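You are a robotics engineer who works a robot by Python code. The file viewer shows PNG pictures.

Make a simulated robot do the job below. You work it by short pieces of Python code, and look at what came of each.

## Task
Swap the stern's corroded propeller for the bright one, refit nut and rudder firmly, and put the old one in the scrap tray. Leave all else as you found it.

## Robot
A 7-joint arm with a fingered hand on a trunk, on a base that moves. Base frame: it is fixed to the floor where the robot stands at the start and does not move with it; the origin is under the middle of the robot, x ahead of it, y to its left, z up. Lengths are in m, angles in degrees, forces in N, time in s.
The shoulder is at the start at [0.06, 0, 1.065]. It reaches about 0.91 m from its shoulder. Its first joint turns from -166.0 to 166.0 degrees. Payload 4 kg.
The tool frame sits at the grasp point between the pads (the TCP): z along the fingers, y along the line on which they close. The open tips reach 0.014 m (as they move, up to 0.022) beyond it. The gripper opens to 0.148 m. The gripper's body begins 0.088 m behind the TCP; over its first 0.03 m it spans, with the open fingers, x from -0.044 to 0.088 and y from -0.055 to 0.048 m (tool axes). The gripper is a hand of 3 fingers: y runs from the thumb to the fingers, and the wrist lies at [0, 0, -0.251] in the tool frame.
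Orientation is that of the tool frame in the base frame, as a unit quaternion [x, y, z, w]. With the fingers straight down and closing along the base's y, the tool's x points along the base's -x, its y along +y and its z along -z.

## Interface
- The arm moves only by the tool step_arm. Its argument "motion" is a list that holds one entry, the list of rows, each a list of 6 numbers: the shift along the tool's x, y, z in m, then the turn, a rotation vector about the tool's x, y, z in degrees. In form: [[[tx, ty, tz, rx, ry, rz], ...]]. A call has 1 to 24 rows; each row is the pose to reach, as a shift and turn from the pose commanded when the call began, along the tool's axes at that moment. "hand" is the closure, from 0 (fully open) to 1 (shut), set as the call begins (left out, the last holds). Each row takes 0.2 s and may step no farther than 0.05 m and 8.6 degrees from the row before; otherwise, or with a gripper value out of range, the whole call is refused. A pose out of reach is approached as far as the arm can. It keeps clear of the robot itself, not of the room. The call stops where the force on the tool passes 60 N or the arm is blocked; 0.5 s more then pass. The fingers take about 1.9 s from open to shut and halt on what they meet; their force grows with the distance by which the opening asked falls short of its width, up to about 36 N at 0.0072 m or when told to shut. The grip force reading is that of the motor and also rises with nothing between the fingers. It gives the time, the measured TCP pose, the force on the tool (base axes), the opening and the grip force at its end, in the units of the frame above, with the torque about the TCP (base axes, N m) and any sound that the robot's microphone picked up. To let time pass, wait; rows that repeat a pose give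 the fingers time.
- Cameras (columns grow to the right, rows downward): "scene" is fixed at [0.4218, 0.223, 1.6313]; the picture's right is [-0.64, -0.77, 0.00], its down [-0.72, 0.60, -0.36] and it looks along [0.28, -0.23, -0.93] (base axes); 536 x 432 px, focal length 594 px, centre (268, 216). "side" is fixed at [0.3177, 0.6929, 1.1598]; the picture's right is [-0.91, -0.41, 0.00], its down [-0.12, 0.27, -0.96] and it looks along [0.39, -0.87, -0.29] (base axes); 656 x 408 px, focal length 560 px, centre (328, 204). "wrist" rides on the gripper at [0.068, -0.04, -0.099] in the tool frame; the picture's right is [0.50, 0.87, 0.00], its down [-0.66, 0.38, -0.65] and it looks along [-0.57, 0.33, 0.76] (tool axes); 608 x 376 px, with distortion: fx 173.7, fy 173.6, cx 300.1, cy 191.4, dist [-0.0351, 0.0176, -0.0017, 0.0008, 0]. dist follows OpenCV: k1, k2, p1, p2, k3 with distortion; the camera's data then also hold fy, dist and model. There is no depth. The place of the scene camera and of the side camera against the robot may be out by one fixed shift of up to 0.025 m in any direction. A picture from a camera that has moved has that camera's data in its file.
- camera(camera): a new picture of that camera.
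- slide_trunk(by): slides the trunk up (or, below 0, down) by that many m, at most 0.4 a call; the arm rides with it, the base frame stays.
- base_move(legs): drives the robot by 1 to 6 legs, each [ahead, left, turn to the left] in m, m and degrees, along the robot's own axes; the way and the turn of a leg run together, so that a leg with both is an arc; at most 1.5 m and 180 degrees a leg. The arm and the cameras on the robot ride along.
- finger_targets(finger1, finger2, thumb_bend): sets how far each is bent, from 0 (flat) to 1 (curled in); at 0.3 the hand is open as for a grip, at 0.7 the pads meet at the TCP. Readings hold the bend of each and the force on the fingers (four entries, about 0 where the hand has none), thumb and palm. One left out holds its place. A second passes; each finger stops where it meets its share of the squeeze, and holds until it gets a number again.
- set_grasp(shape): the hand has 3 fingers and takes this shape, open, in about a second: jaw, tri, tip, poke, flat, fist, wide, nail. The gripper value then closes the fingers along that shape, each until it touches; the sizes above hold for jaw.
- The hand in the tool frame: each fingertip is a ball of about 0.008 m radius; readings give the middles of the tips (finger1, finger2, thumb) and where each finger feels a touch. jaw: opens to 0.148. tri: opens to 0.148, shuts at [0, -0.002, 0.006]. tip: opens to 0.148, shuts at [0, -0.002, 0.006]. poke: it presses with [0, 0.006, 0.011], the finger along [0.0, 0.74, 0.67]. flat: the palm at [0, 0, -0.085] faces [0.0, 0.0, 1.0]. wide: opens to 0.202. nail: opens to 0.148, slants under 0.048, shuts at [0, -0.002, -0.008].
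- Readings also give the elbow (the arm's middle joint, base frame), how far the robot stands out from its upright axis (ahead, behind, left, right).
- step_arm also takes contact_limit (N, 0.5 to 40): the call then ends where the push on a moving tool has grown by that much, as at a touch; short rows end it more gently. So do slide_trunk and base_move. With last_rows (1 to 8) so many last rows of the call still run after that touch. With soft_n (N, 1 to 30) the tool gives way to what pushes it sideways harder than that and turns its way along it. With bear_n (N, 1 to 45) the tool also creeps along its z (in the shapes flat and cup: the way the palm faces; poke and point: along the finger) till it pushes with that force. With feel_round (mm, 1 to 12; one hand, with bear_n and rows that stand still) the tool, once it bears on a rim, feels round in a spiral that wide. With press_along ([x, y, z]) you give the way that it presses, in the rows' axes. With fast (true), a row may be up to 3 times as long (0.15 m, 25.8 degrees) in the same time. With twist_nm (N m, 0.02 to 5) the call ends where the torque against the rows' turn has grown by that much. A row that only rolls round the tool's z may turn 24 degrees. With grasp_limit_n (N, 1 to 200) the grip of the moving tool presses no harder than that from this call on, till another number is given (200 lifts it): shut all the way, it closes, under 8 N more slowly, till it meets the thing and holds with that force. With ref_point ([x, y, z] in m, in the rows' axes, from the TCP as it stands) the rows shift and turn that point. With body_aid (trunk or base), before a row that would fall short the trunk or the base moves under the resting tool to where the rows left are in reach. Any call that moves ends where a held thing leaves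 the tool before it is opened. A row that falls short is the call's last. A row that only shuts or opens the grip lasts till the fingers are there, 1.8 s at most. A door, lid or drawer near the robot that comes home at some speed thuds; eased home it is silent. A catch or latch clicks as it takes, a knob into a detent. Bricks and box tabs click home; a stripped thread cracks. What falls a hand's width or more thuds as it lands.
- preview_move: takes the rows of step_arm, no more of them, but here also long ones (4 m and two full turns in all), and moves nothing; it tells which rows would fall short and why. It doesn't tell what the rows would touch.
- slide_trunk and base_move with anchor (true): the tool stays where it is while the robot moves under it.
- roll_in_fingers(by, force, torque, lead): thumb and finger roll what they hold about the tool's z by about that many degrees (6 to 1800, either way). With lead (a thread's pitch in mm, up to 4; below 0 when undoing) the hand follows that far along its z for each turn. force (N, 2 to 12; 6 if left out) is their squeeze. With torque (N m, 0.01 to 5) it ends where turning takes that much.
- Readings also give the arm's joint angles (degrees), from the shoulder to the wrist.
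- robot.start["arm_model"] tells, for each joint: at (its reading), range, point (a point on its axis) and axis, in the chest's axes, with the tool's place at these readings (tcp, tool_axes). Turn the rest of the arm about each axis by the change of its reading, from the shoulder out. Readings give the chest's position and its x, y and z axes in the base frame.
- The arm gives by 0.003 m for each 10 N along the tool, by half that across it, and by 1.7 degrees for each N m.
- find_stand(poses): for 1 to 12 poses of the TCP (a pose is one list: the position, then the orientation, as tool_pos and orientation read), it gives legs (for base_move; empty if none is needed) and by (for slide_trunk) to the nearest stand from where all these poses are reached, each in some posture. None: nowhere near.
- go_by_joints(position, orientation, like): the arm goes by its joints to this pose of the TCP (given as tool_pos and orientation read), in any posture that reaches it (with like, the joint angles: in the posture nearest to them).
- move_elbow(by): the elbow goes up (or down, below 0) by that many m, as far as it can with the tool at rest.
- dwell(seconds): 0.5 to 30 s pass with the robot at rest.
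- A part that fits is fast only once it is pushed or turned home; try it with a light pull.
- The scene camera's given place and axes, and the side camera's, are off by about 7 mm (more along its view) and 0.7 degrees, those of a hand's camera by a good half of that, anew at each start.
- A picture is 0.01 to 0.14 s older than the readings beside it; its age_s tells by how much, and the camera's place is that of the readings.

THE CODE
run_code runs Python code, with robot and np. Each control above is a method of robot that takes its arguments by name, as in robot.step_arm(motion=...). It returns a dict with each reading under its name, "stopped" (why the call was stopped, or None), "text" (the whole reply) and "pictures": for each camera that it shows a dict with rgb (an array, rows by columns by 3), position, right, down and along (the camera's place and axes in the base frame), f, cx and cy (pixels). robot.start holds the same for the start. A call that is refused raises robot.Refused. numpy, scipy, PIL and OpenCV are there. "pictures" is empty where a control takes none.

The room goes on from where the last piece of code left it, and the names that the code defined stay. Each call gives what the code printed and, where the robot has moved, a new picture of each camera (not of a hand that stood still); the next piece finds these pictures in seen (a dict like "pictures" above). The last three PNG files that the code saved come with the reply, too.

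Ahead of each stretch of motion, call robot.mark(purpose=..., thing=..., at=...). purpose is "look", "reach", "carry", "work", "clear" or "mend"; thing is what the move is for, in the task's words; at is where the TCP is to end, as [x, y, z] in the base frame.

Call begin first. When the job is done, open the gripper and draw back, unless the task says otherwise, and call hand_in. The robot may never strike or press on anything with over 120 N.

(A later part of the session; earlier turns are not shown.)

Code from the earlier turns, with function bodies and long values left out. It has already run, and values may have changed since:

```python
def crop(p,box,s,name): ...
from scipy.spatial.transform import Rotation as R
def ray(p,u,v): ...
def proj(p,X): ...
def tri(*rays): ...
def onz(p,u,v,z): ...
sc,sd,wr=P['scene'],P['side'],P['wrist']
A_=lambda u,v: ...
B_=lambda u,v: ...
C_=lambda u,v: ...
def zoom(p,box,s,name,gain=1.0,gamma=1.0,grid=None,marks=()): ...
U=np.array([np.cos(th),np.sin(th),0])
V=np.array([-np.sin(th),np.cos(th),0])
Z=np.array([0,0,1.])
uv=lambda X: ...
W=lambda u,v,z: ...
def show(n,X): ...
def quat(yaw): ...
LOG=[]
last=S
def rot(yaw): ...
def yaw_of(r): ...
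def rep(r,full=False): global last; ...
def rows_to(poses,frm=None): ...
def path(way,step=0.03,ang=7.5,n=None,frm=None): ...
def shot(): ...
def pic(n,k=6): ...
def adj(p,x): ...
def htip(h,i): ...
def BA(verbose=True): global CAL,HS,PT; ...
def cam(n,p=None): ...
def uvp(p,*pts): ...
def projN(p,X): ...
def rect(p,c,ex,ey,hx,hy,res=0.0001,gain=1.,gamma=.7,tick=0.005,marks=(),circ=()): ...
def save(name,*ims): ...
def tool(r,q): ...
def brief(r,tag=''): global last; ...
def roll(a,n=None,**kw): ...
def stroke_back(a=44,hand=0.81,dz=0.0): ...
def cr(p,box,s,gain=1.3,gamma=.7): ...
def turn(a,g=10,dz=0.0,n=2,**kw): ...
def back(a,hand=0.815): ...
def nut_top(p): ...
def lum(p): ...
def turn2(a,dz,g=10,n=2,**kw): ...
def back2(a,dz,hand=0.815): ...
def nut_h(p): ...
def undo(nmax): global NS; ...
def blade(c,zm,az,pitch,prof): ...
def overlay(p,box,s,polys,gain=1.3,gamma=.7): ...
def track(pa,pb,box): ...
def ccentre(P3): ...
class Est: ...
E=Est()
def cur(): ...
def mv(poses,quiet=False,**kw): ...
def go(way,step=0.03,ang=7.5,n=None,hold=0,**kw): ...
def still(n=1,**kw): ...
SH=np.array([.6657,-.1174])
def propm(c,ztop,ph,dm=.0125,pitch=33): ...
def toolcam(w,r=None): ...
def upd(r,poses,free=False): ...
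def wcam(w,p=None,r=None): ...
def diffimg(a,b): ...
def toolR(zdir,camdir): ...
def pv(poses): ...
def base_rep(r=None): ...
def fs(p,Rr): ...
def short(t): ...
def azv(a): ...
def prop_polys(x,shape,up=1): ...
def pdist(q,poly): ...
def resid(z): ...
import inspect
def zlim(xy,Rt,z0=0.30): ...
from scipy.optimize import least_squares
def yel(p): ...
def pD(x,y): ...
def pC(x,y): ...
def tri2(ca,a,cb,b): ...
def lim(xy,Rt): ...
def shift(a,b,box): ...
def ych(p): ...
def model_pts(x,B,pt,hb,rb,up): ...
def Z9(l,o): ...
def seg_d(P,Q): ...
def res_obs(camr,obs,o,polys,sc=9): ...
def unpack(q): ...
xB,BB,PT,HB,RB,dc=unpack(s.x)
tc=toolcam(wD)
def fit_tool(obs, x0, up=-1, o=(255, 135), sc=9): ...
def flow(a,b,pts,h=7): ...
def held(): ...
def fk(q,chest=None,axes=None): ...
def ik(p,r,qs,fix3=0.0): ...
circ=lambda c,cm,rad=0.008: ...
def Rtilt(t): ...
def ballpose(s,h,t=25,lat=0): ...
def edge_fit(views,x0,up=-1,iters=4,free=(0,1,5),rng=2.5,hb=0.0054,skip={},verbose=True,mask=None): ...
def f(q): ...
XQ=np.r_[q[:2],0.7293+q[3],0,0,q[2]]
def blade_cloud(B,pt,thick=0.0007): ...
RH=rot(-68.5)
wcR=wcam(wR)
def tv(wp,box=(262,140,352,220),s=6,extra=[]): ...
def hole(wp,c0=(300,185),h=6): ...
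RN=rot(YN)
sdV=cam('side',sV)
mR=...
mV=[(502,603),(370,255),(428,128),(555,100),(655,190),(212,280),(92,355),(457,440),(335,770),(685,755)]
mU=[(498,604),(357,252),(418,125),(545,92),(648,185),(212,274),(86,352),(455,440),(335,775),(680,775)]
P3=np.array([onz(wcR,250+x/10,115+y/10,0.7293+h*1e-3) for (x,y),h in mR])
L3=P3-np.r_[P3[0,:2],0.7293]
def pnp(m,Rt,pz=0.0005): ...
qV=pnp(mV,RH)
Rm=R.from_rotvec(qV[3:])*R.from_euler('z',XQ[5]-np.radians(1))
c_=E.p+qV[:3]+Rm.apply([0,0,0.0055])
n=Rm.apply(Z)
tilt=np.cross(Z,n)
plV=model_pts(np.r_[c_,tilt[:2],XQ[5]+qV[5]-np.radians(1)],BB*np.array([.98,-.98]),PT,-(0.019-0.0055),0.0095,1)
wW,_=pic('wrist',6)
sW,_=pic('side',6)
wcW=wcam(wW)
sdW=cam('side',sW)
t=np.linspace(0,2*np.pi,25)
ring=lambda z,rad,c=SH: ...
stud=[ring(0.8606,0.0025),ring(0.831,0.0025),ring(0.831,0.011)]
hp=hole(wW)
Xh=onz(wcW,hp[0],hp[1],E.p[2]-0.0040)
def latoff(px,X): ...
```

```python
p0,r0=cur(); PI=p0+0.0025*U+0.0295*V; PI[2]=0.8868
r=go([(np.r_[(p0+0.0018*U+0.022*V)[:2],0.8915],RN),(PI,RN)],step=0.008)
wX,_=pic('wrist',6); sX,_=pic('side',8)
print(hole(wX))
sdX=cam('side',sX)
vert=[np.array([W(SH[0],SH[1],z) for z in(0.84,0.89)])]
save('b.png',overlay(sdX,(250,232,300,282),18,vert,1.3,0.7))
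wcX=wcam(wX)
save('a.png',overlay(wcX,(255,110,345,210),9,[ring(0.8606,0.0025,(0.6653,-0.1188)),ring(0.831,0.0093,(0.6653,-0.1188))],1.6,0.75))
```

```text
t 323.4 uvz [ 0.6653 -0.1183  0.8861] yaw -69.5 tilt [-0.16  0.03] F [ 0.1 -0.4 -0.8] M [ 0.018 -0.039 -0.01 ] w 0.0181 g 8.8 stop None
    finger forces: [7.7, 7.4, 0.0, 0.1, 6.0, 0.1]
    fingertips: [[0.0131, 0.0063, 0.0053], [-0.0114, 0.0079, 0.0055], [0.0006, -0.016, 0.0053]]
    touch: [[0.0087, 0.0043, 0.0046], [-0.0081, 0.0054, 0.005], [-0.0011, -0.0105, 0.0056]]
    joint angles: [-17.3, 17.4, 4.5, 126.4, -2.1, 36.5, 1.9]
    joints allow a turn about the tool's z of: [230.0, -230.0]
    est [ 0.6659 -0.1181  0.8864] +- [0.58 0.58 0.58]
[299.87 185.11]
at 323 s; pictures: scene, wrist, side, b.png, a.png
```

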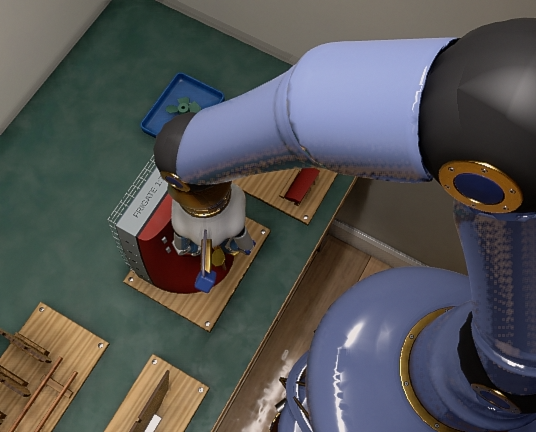

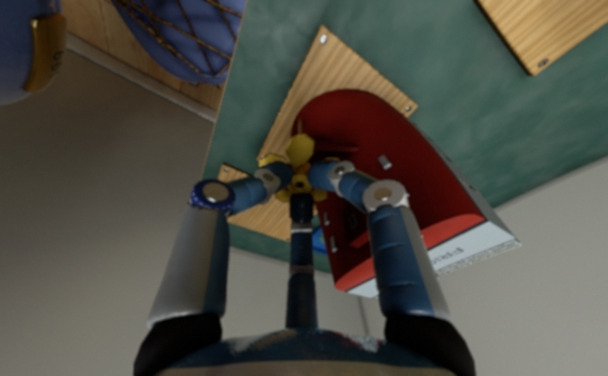

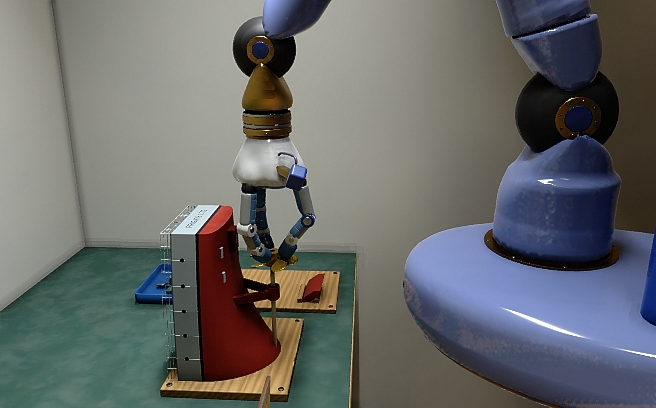

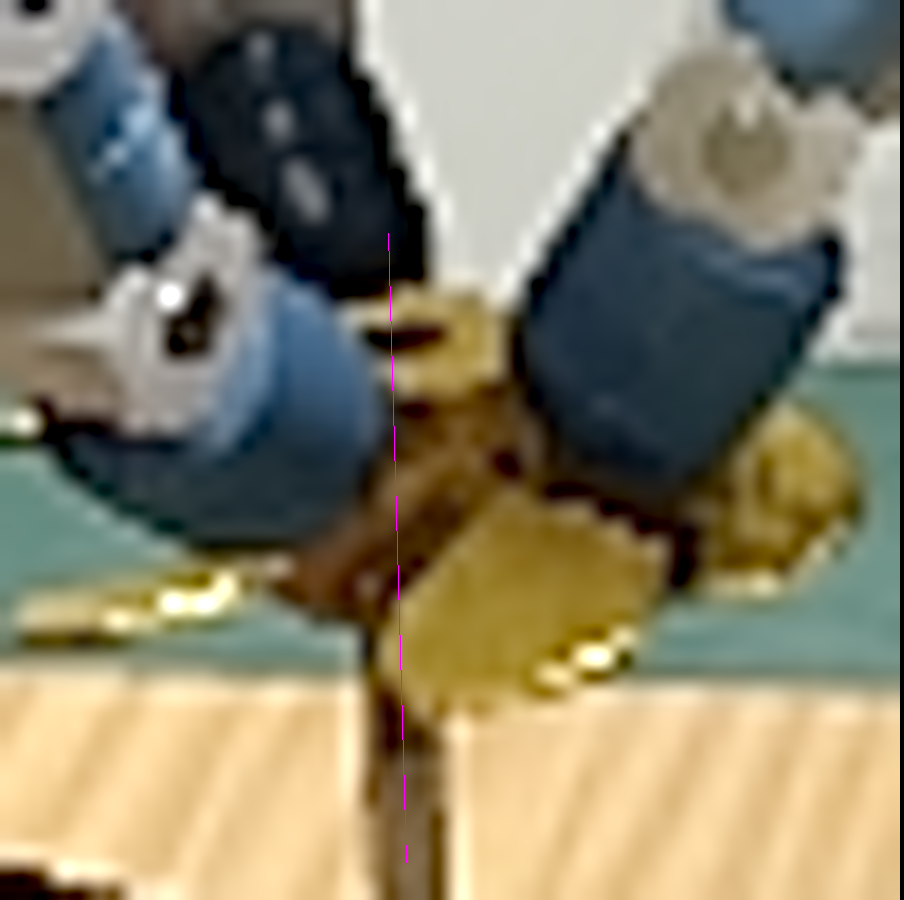

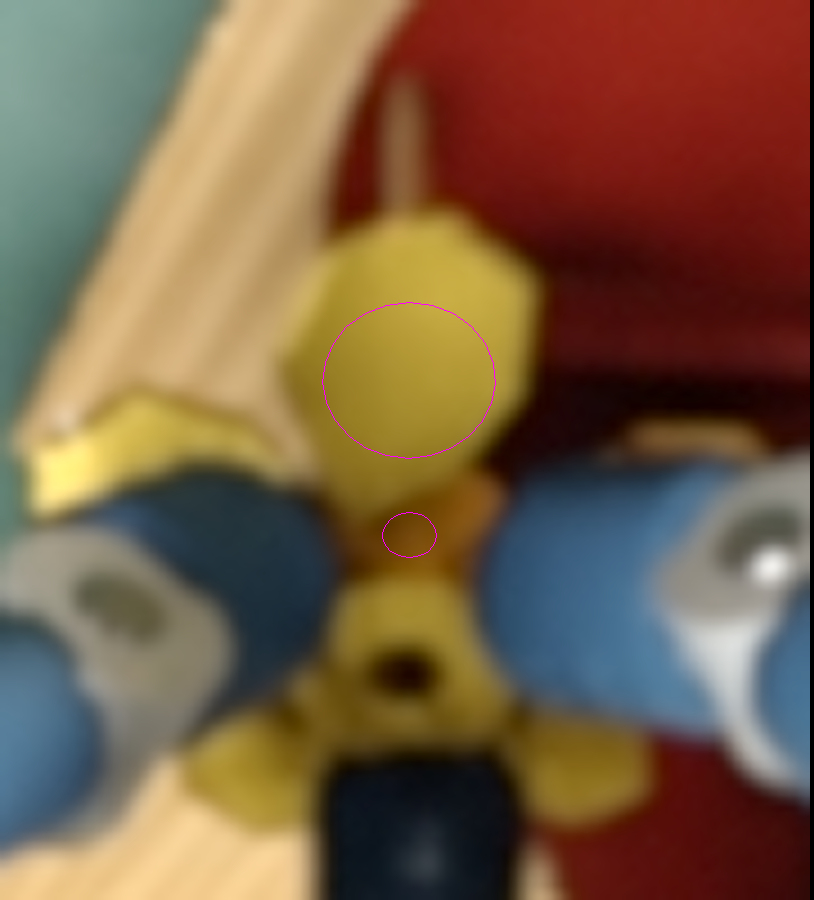

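```python
p0,r0=cur(); xy=(p0+0.0005*U)[:2]
robot.mark(purpose='carry',thing='bright propeller',at=[float(xy[0]),float(xy[1]),0.8538])
zs=[0.8852,0.8838,0.8824,0.881,0.8795,0.8775,0.875,0.872,0.868,0.864,0.860,0.857,0.855,0.8535,0.852,0.8505]
r=mv([(np.r_[xy,z],RN) for z in zs],contact_limit=2.5)
wY,_=pic('wrist',4); sY,_=pic('side',6)
print(hole(wY))
save('b.png',overlay(cam('side',sY),(240,240,310,305),14,vert,1.3,0.7))
save('a.png',cr(wY,(255,120,345,210),9,1.6,0.75))
```

```text
t 326.6 uvz [ 0.6673 -0.1165  0.8568] yaw -69.5 tilt [-0.16  0.03] F [-1.2  0.6 -0.5] M [-0.041  0.005  0.   ] w 0.0183 g 9.2 stop stopped in row 14: the force on the tool changed by as much as was asked; the commanded pose now lies on the row's line, as far along as the tool got
    finger forces: [7.7, 7.7, 0.0, 0.1, 6.1, 0.0]
    fingertips: [[0.0123, 0.0087, 0.0051], [-0.0114, 0.0079, 0.0055], [0.0006, -0.016, 0.0053]]
    touch: [[0.0076, 0.0042, 0.0054], [-0.0074, 0.0056, 0.0071], [-0.0005, -0.0105, 0.0061]]
    joint angles: [-17.6, 21.8, 4.1, 127.2, -2.8, 31.3, 2.5]
    joints allow a turn about the tool's z of: [230.0, -230.0]
    stopped in row 14: the force on the tool changed by as much as was asked; the commanded pose now lies on the row's line, as far along as the tool got
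    est [ 0.6668 -0.1173  0.8568] +- [0.57 0.57 0.77]
[298.33 184.03]
at 327 s; pictures: scene, wrist, side, b.png, a.png
```

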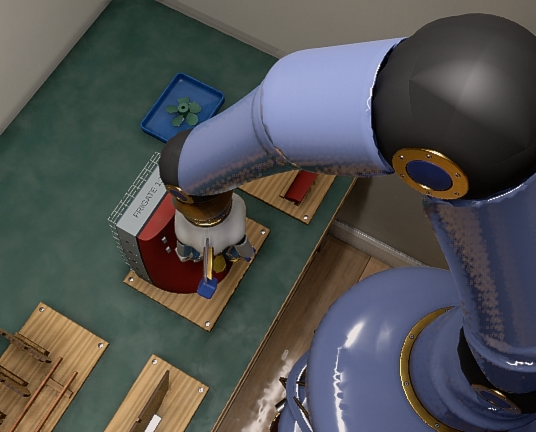

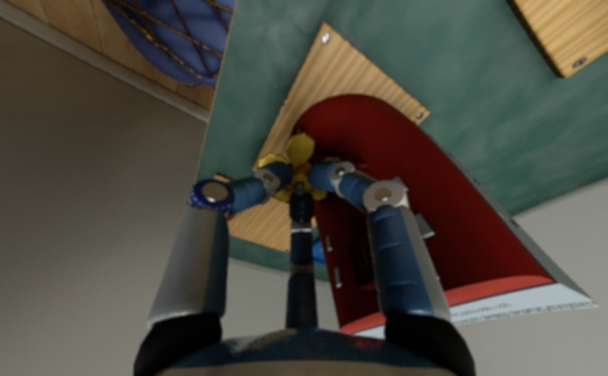

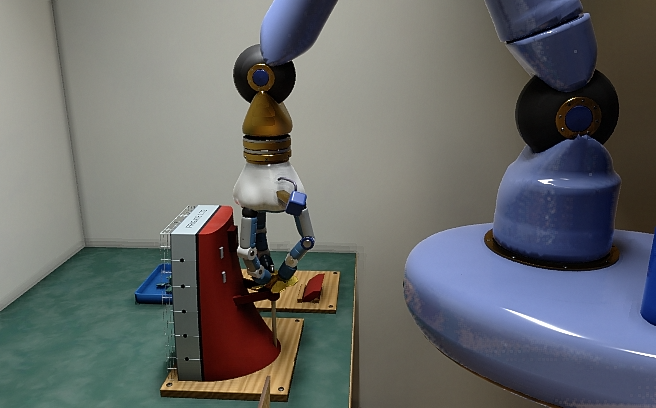

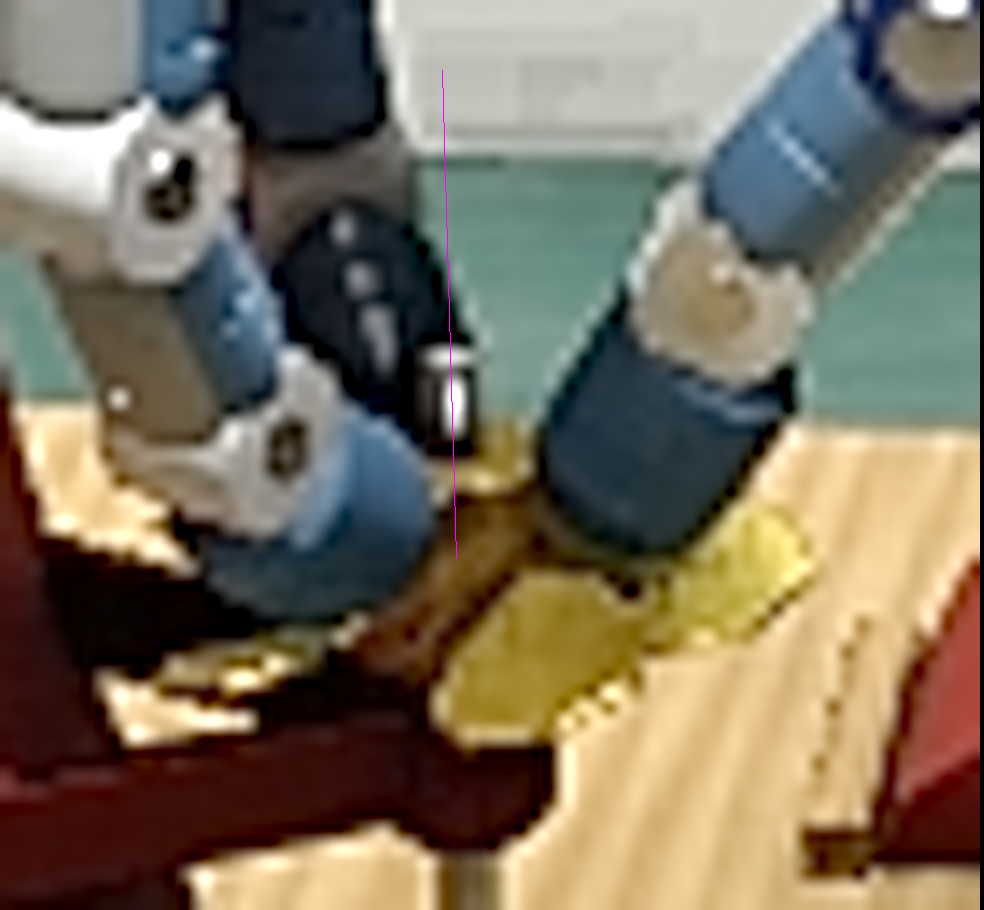

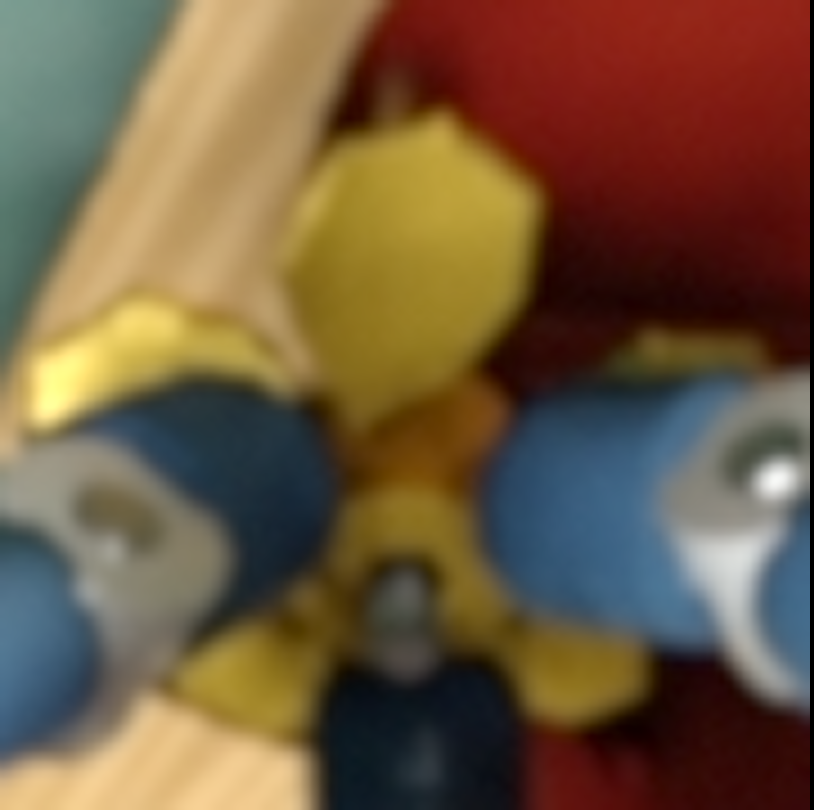

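```python
p0,r0=cur()
robot.mark(purpose='clear',thing='bright propeller',at=[float(x) for x in W(0.6665,-0.118,0.880)])
r=mv([(p0,r0),(p0+0.005*Z,r0),(p0+0.014*Z,r0),(p0+0.024*Z-0.002*V,r0)],hand=0.80)
PNH=W(0.7630,-0.2862,0.772)
robot.mark(purpose='reach',thing='nut',at=[float(x) for x in W(0.763,-0.2862,0.7436)])
r=go([(W(0.659,-0.15,0.893),RN),(W(0.675,-0.25,0.88),RN),(W(0.72,-0.287,0.828),RN),(W(0.759,-0.2865,0.789),RN),(PNH,RN)],step=0.024)
wZ,_=pic('wrist',6); sZ,_=pic('side',8); cZ,_=pic('scene',4)
save('b.png',cr(sd,(240,245,310,310),7,1.3,0.7),cr(sZ,(240,245,310,310),7,1.3,0.7))
wcZ=wcam(wZ)
NC=(0.763,-0.2862)
save('a.png',overlay(wcZ,(262,130,342,210),11,[ring(0.7293,0.0105,NC),ring(0.7413,0.0105,NC),ring(0.7543,0.0005,NC)],1.4,0.75))
```

```text
t 328.6 uvz [ 0.6657 -0.1189  0.8815] yaw -69.4 tilt [0. 0.] F [-0.4  0.4 -0.1] M [-0.009  0.004 -0.03 ] w 0.03 g 0.1 stop None
    finger forces: [0.0, 0.1, 0.1, 0.0, 0.1, 0.0]
    fingertips: [[0.0198, 0.0109, 0.0061], [-0.02, 0.0102, 0.0058], [0.0003, -0.0232, 0.0062]]
    joint angles: [-17.1, 18.3, 4.5, 126.6, -2.3, 35.3, 1.8]
    joints allow a turn about the tool's z of: [230.0, -230.0]
    est [ 0.6663 -0.1191  0.8812] +- [0.54 0.54 0.6 ]
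t 331.6 uvz [ 0.7662 -0.2865  0.7718] yaw -69.0 tilt [0.09 0.07] F [ 0.6 -0.   0. ] M [ 0.002 -0.022  0.02 ] w 0.03 g 0.1 stop None
    finger forces: [0.1, 0.0, 0.1, 0.0, 0.0, 0.1]
    fingertips: [[0.0198, 0.0109, 0.0061], [-0.02, 0.0102, 0.0058], [0.0003, -0.0232, 0.0062]]
    joint angles: [-0.5, 47.2, 0.7, 98.4, -0.8, 34.3, -20.2]
    joints allow a turn about the tool's z of: [240.0, -200.0]
    est [ 0.7653 -0.2864  0.7719] +- [0.68 0.68 0.69]
at 332 s; pictures: scene, wrist, side, b.png, a.png
```

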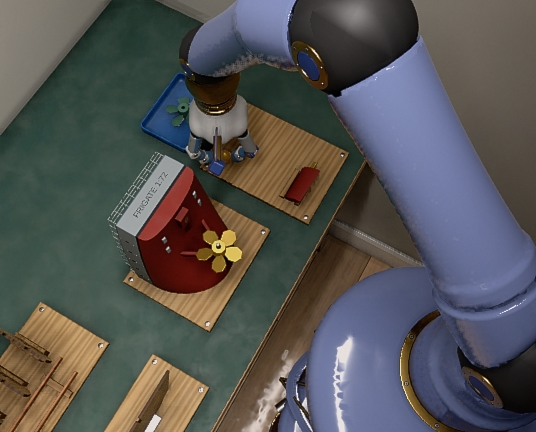

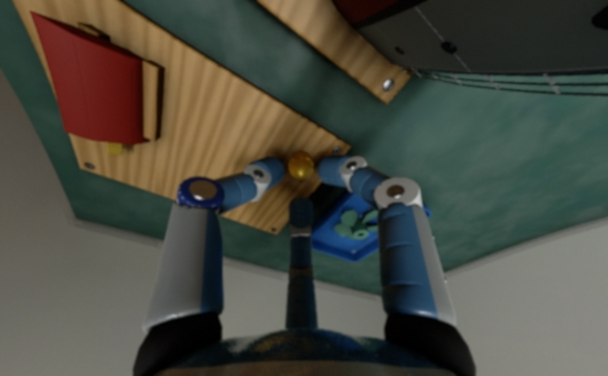

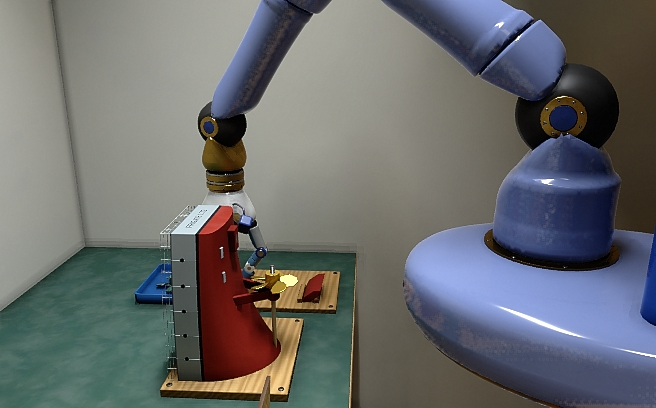

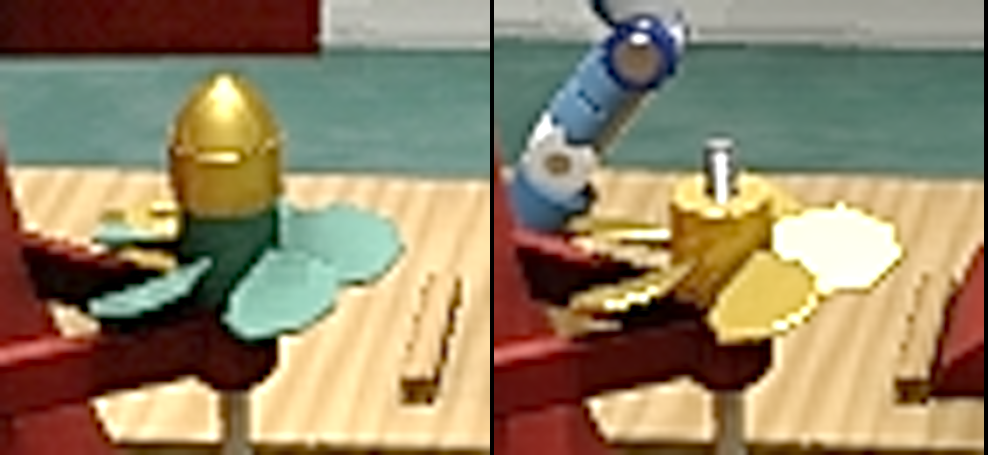

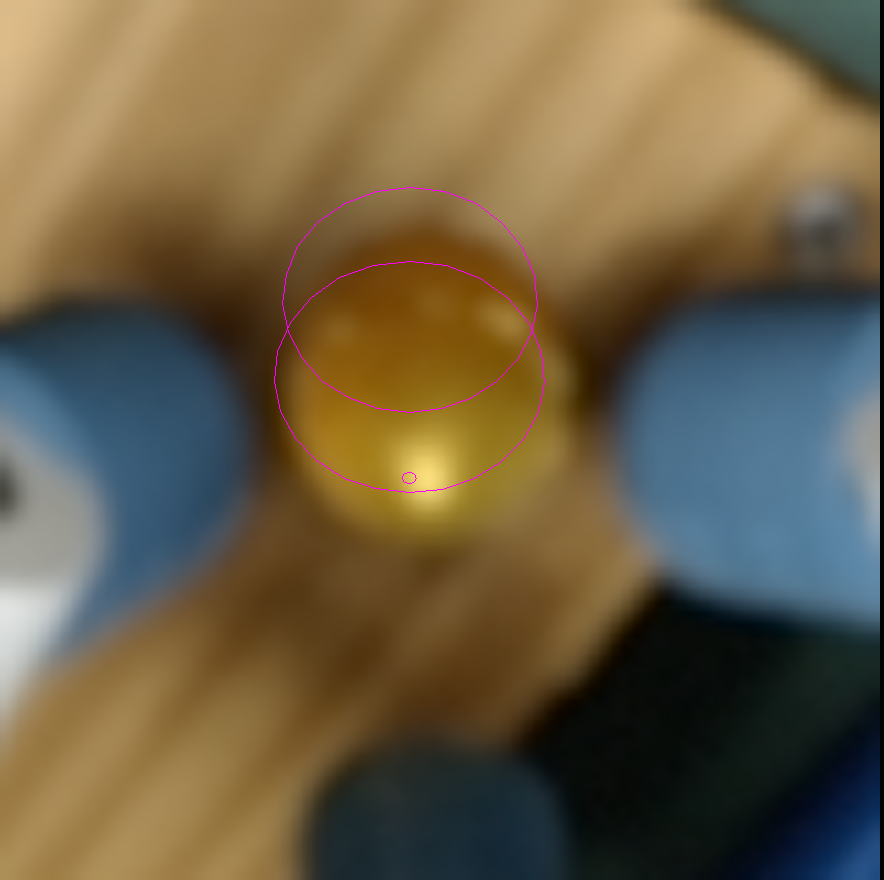

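```python
for r_ in LOG:
    if 40<r_['time_s']<187:
        print(r_['time_s'],uv(np.array(r_['tool_pos'])),'y%.0f'%yaw_of(r_),'F',uv(np.array(r_['ft_force'])).round(1),'Mz',r_['moment'][2],'w',r_['gripper_width'],[r_['finger forces'][i] for i in(0,1,4)],[l[:50] for l in r_['text'].split('\n') if l.startswith(('heard','stopped'))])
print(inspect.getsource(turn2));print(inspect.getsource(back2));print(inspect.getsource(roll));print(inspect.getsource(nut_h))
save('a.png',cr(sd,(258,250,288,285),20,1.2,0.8),cr(wZ,(282,145,320,183),18,1.6,0.75))
```

```text
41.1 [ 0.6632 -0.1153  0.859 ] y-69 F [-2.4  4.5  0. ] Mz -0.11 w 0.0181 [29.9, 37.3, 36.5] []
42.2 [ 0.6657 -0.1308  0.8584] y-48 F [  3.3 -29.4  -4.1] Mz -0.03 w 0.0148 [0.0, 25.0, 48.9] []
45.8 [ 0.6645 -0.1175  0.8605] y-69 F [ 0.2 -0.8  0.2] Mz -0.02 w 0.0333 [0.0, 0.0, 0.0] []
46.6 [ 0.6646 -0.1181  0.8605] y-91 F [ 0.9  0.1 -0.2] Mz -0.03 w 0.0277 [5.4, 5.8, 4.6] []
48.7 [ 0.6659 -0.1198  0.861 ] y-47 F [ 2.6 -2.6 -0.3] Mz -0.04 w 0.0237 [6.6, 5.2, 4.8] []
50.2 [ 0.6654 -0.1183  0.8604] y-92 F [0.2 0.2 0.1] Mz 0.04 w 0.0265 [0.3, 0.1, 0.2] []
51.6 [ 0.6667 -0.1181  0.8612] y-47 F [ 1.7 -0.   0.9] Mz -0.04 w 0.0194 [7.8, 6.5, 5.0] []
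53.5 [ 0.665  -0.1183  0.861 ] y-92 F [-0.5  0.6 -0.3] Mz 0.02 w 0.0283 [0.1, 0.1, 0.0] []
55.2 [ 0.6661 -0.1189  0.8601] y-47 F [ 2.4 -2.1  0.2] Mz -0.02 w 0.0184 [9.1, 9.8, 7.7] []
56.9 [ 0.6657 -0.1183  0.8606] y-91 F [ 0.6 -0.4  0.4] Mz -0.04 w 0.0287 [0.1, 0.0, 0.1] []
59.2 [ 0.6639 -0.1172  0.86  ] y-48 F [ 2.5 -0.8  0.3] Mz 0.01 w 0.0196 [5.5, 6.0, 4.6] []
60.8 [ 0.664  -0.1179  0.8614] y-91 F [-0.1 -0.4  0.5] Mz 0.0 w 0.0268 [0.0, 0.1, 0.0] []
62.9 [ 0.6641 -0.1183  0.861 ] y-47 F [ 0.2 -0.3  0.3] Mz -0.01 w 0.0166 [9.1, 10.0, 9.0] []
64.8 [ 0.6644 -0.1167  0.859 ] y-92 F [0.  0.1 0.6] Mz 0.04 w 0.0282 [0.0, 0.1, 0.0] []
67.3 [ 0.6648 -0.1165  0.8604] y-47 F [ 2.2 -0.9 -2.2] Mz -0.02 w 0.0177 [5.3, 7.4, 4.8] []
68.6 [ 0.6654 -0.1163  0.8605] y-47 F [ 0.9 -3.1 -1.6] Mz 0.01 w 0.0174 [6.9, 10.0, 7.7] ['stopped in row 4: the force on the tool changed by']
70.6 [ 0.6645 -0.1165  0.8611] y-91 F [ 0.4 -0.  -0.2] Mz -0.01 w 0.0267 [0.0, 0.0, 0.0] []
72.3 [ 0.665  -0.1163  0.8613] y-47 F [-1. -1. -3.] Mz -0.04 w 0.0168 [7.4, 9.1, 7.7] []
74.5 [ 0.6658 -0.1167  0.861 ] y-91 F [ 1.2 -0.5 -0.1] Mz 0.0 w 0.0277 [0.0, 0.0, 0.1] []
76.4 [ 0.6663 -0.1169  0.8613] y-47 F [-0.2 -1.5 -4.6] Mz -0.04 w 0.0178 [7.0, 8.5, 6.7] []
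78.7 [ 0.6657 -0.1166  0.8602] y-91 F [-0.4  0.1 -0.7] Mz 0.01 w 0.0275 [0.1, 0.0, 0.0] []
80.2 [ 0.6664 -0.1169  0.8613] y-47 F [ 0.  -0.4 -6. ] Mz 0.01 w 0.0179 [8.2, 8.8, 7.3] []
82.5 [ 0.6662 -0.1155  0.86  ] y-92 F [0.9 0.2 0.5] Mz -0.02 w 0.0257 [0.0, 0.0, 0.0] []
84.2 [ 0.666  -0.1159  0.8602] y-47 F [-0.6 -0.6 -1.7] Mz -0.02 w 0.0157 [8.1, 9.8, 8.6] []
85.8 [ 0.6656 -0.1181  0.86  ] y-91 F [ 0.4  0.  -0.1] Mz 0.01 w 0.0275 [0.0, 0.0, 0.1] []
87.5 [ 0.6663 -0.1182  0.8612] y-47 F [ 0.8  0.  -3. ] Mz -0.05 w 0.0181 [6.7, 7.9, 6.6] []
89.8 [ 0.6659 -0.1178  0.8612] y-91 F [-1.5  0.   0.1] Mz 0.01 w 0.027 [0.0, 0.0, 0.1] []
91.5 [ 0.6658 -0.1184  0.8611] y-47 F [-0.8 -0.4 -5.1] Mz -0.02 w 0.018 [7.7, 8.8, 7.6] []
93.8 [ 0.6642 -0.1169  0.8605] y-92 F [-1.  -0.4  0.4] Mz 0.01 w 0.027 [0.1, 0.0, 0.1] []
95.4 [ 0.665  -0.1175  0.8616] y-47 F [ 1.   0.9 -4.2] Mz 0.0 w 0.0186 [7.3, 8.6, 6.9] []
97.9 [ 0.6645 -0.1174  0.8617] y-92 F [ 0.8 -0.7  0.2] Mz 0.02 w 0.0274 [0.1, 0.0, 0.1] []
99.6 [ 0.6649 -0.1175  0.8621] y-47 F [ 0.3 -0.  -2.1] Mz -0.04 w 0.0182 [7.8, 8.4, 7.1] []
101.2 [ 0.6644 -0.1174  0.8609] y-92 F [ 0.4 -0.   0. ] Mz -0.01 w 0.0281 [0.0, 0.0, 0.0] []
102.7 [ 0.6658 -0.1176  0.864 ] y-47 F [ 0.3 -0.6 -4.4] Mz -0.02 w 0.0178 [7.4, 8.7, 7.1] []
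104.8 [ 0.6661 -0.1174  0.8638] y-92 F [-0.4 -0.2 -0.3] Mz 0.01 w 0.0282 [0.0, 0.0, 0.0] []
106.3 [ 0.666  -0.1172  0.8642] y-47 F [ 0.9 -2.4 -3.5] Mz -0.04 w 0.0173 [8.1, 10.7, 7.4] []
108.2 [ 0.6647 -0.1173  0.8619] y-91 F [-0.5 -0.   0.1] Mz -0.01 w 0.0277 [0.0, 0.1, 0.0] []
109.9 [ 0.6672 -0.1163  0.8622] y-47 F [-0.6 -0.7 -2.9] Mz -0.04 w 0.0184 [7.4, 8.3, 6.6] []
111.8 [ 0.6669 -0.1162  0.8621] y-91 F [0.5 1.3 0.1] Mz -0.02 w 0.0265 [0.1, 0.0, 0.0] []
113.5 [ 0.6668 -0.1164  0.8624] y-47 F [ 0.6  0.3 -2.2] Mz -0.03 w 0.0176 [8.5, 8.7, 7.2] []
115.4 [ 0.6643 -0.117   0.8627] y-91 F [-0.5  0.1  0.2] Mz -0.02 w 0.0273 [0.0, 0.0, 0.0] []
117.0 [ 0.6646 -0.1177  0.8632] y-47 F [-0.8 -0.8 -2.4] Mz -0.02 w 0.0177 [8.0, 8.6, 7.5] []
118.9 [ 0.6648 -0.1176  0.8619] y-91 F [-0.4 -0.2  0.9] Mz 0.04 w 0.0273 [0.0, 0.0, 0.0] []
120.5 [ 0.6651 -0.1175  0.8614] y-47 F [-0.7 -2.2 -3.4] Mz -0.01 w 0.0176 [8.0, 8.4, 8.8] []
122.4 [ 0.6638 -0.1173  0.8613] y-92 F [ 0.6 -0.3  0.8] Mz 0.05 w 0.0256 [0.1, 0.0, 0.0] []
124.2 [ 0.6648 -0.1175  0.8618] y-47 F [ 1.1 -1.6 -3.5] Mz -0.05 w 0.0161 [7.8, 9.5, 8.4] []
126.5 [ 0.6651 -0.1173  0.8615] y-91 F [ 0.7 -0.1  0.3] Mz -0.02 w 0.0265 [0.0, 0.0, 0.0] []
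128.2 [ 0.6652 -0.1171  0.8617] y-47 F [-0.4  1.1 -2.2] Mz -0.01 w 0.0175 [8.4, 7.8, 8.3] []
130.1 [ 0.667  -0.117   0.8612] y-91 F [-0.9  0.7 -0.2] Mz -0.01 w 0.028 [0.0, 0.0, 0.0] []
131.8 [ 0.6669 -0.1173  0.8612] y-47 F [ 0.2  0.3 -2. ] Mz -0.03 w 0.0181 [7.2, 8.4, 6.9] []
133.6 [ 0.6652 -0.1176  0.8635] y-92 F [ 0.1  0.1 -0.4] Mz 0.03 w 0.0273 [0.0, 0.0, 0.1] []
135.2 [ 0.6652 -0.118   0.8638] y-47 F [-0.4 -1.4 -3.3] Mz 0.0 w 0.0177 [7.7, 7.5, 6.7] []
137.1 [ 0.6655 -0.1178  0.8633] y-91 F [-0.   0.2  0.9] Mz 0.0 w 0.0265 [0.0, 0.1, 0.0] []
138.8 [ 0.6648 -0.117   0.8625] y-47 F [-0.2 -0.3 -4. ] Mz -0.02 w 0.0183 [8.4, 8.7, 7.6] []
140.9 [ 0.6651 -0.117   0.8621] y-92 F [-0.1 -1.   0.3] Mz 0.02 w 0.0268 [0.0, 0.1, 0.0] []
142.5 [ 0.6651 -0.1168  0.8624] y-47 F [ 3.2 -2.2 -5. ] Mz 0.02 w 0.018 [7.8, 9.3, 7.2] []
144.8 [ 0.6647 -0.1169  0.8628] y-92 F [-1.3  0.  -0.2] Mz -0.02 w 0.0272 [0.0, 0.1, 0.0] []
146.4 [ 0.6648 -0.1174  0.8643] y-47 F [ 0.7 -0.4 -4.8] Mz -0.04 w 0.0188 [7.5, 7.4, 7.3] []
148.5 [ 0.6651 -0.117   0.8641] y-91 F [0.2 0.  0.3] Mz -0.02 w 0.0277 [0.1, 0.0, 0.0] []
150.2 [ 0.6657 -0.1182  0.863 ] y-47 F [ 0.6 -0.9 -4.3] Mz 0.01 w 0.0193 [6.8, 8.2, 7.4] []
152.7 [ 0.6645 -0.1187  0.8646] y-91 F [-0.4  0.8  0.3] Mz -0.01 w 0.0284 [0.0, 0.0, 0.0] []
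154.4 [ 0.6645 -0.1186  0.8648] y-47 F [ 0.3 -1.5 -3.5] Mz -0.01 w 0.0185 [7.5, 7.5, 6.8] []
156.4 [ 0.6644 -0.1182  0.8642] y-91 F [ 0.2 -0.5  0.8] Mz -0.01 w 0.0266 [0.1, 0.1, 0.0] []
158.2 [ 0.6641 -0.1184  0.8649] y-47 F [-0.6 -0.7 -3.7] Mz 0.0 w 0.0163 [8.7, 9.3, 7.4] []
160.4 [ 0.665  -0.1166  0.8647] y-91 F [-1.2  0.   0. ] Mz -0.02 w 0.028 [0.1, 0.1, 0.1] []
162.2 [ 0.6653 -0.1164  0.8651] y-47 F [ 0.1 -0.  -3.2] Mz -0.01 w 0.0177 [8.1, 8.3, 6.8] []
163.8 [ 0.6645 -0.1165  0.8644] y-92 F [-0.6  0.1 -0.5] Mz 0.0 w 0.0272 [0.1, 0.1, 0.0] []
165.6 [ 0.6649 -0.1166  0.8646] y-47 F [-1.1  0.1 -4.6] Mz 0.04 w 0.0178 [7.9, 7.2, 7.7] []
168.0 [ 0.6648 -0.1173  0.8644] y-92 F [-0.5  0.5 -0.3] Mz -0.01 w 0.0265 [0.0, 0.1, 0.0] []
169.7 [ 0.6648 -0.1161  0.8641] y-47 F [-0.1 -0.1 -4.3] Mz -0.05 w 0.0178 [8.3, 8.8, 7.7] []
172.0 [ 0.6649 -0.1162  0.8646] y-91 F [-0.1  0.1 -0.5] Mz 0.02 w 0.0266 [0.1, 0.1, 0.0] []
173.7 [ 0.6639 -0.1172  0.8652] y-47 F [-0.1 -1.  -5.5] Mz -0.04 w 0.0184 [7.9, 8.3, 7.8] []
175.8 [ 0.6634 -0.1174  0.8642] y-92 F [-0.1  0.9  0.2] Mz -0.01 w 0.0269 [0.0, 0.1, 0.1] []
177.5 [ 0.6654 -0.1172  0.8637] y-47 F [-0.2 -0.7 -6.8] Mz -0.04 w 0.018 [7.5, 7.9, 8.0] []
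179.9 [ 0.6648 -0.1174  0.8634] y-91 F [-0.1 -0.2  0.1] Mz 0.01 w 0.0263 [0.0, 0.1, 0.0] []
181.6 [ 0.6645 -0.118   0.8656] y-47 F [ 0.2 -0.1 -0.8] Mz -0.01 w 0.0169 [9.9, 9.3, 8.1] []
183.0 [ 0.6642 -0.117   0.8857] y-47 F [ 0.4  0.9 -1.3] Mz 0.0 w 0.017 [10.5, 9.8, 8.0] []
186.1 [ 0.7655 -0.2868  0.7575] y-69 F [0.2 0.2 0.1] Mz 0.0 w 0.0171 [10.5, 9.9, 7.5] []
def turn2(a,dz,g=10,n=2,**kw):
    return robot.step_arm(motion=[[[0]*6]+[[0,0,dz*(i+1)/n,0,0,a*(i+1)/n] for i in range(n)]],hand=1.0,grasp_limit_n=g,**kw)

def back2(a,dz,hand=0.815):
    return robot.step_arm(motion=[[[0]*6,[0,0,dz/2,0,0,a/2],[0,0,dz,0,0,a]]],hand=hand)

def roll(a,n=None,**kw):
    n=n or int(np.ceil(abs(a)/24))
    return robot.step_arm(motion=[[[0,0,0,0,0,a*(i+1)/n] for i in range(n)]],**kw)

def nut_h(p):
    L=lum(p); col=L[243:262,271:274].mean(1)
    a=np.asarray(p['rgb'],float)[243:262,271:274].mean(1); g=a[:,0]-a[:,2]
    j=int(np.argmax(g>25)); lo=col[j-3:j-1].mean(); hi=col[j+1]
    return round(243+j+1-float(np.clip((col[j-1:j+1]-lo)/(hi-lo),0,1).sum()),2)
at 332 s; pictures: a.png
```

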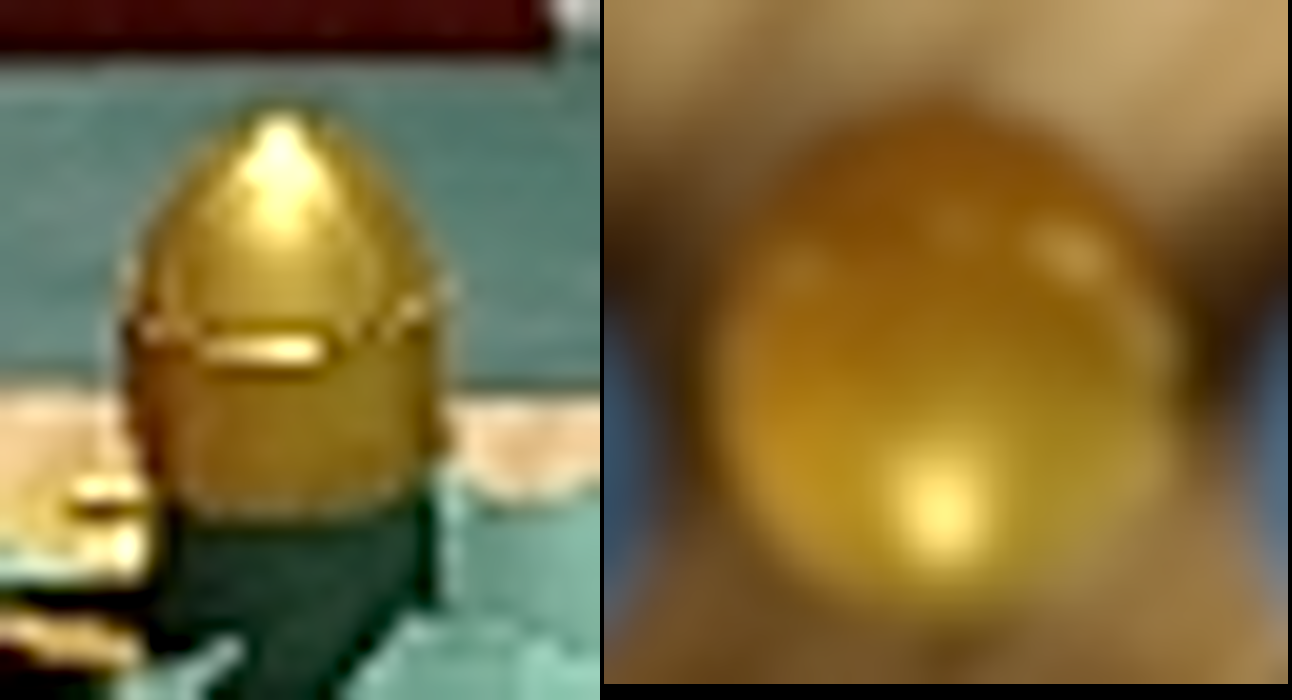

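```python
PNG=W(0.7658,-0.2883,0.7425)
robot.mark(purpose='reach',thing='nut',at=[float(x) for x in W(0.7658,-0.2883,0.7436)])
r=mv([(np.r_[PNG[:2],z],RN) for z in(0.768,0.763,0.758,0.753,0.749,0.746,0.744,0.7425)],contact_limit=1.5)
wA,_=pic('wrist',4)
r=still(1,hand=1.0,grasp_limit_n=9)
if min(r['finger forces'][i] for i in(0,1,4))<5: r=still(1)
wB,_=pic('wrist',4)
save('a.png',cr(wA,(265,150,340,220),6,1.6,0.75),cr(wB,(265,150,340,220),6,1.6,0.75))
```

```text
t 334.0 uvz [ 0.766  -0.2884  0.7428] yaw -69.0 tilt [ 0.16 -0.03] F [-0.6 -0.4  1. ] M [-0.026 -0.012  0.01 ] w 0.03 g 0.1 stop stopped in row 8: the force on the tool changed by as much as was asked; the commanded pose now lies on the row's line, as far along as the tool got
    finger forces: [0.1, 0.7, 0.0, 0.0, 0.1, 0.1]
    fingertips: [[0.0198, 0.0109, 0.0061], [-0.02, 0.0102, 0.0058], [0.0003, -0.0232, 0.0062]]
    touch: [-, [-0.0178, 0.0106, 0.0152], -]
    joint angles: [-0.2, 51.0, 0.7, 97.3, -0.9, 31.6, -20.4]
    joints allow a turn about the tool's z of: [240.0, -200.0]
    stopped in row 8: the force on the tool changed by as much as was asked; the commanded pose now lies on the row's line, as far along as the tool got
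    est [ 0.7659 -0.2883  0.7428] +- [0.58 0.58 0.77]
t 335.1 uvz [ 0.7658 -0.2897  0.7424] yaw -69.0 tilt [ 0.16 -0.03] F [-0.6  0.6 -0.5] M [-0.05   0.008 -0.01 ] w 0.0199 g 9.1 stop None
    mean force: [0.14, 0.34, 1.5]
    finger forces: [6.2, 6.7, 0.0, 0.0, 6.3, 0.1]
    fingertips: [[0.0131, 0.0079, 0.004], [-0.0133, 0.0078, 0.0057], [0.0001, -0.0178, 0.0053]]
    touch: [[0.0071, 0.0047, 0.0046], [-0.0101, 0.0036, 0.0051], [-0.0004, -0.0109, 0.0048]]
    joint angles: [-0.1, 51.0, 0.7, 97.4, -0.9, 31.5, -20.5]
    joints allow a turn about the tool's z of: [240.0, -200.0]
at 335 s; pictures: scene, wrist, side, a.png
```

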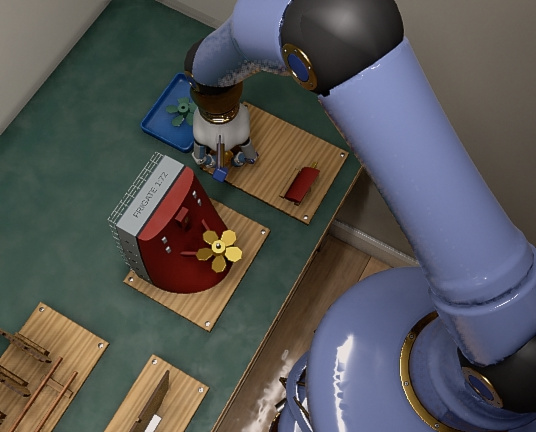

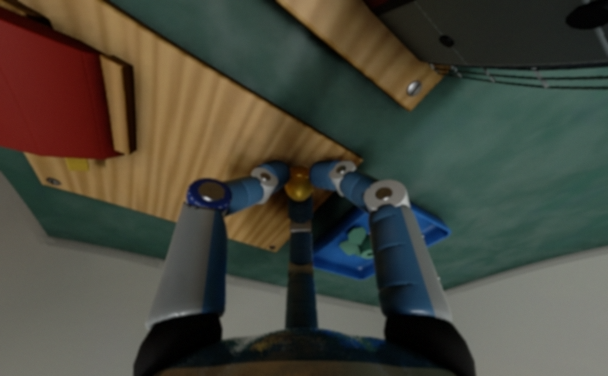

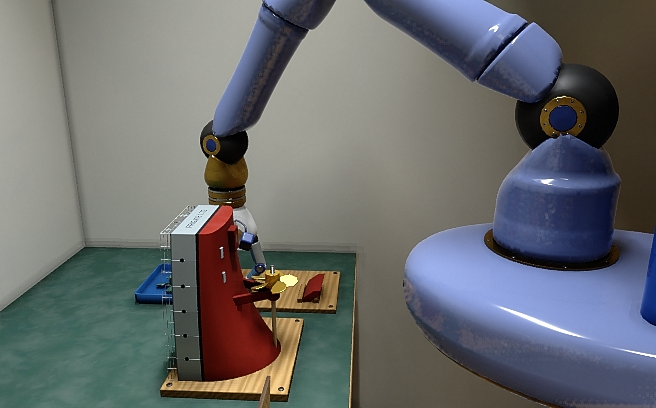

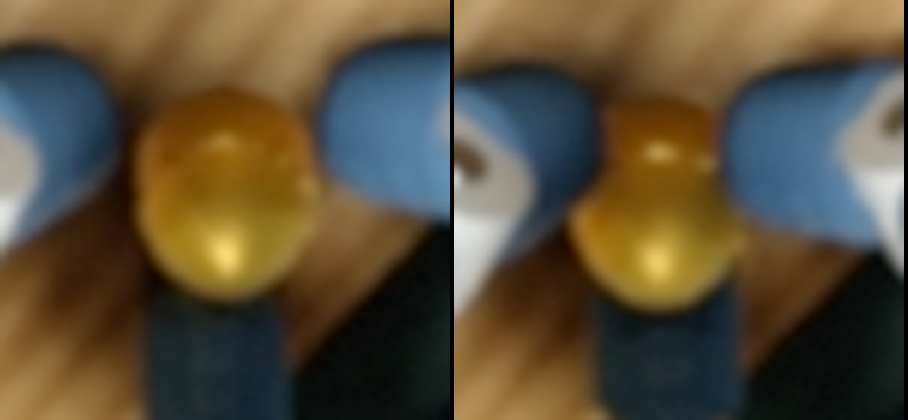

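```python
upd(last,None,free=True); p0,r0=cur()
R47=rot(-47.5)
PNV=W(0.6662,-0.1180,0.8785)
robot.mark(purpose='carry',thing='nut',at=[float(x) for x in W(0.6662,-0.118,0.8668)])
way=[(W(0.762,-0.289,0.768),RN),(W(0.715,-0.286,0.828),rot(-66)),(W(0.675,-0.245,0.877),rot(-60)),(W(0.661,-0.165,0.891),rot(-52)),(W(0.665,-0.126,0.886),R47),(PNV,R47)]
ps=path(way,step=0.018); print(len(ps),pv(ps))
r=mv(ps)
wC1,_=pic('wrist',6); sC1,_=pic('side',8)
wc1=wcam(wC1)
nutr=[np.array([E.p+np.array([.0105*np.cos(a),.0105*np.sin(a),z]) for a in t]) for z in(-0.0133,-0.0013)]+[np.array([E.p+np.array([.0005*np.cos(a),.0005*np.sin(a),0.0117]) for a in t])]
save('a.png',overlay(wc1,(255,115,345,215),9,nutr+[ring(0.850,0.0095,(0.6655,-0.1185))],1.6,0.75))
save('b.png',overlay(cam('side',sC1),(250,236,300,286),18,vert,1.3,0.7))
```

```text
19 every row is in reach
t 339.4 uvz [ 0.6665 -0.1162  0.8806] yaw -48.1 tilt [ 0.   -0.16] F [ 0.2  0.  -0.8] M [-0.004 -0.009 -0.05 ] w 0.0195 g 9.0 stop None
    finger forces: [7.2, 7.7, 0.0, 0.0, 7.9, 0.0]
    fingertips: [[0.0131, 0.0067, 0.0057], [-0.0133, 0.0078, 0.0057], [-0.0001, -0.0168, 0.0052]]
    touch: [[0.0078, 0.0054, 0.0058], [-0.0099, 0.004, 0.0059], [-0.0006, -0.0123, 0.0048]]
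    joint angles: [-12.6, 18.5, 10.2, 126.5, -5.7, 35.4, -15.8]
    joints allow a turn about the tool's z of: [250.0, -210.0]
    est [ 0.6664 -0.1167  0.8801] +- [0.7 0.7 0.7]
at 339 s; pictures: scene, wrist, side, a.png, b.png
```

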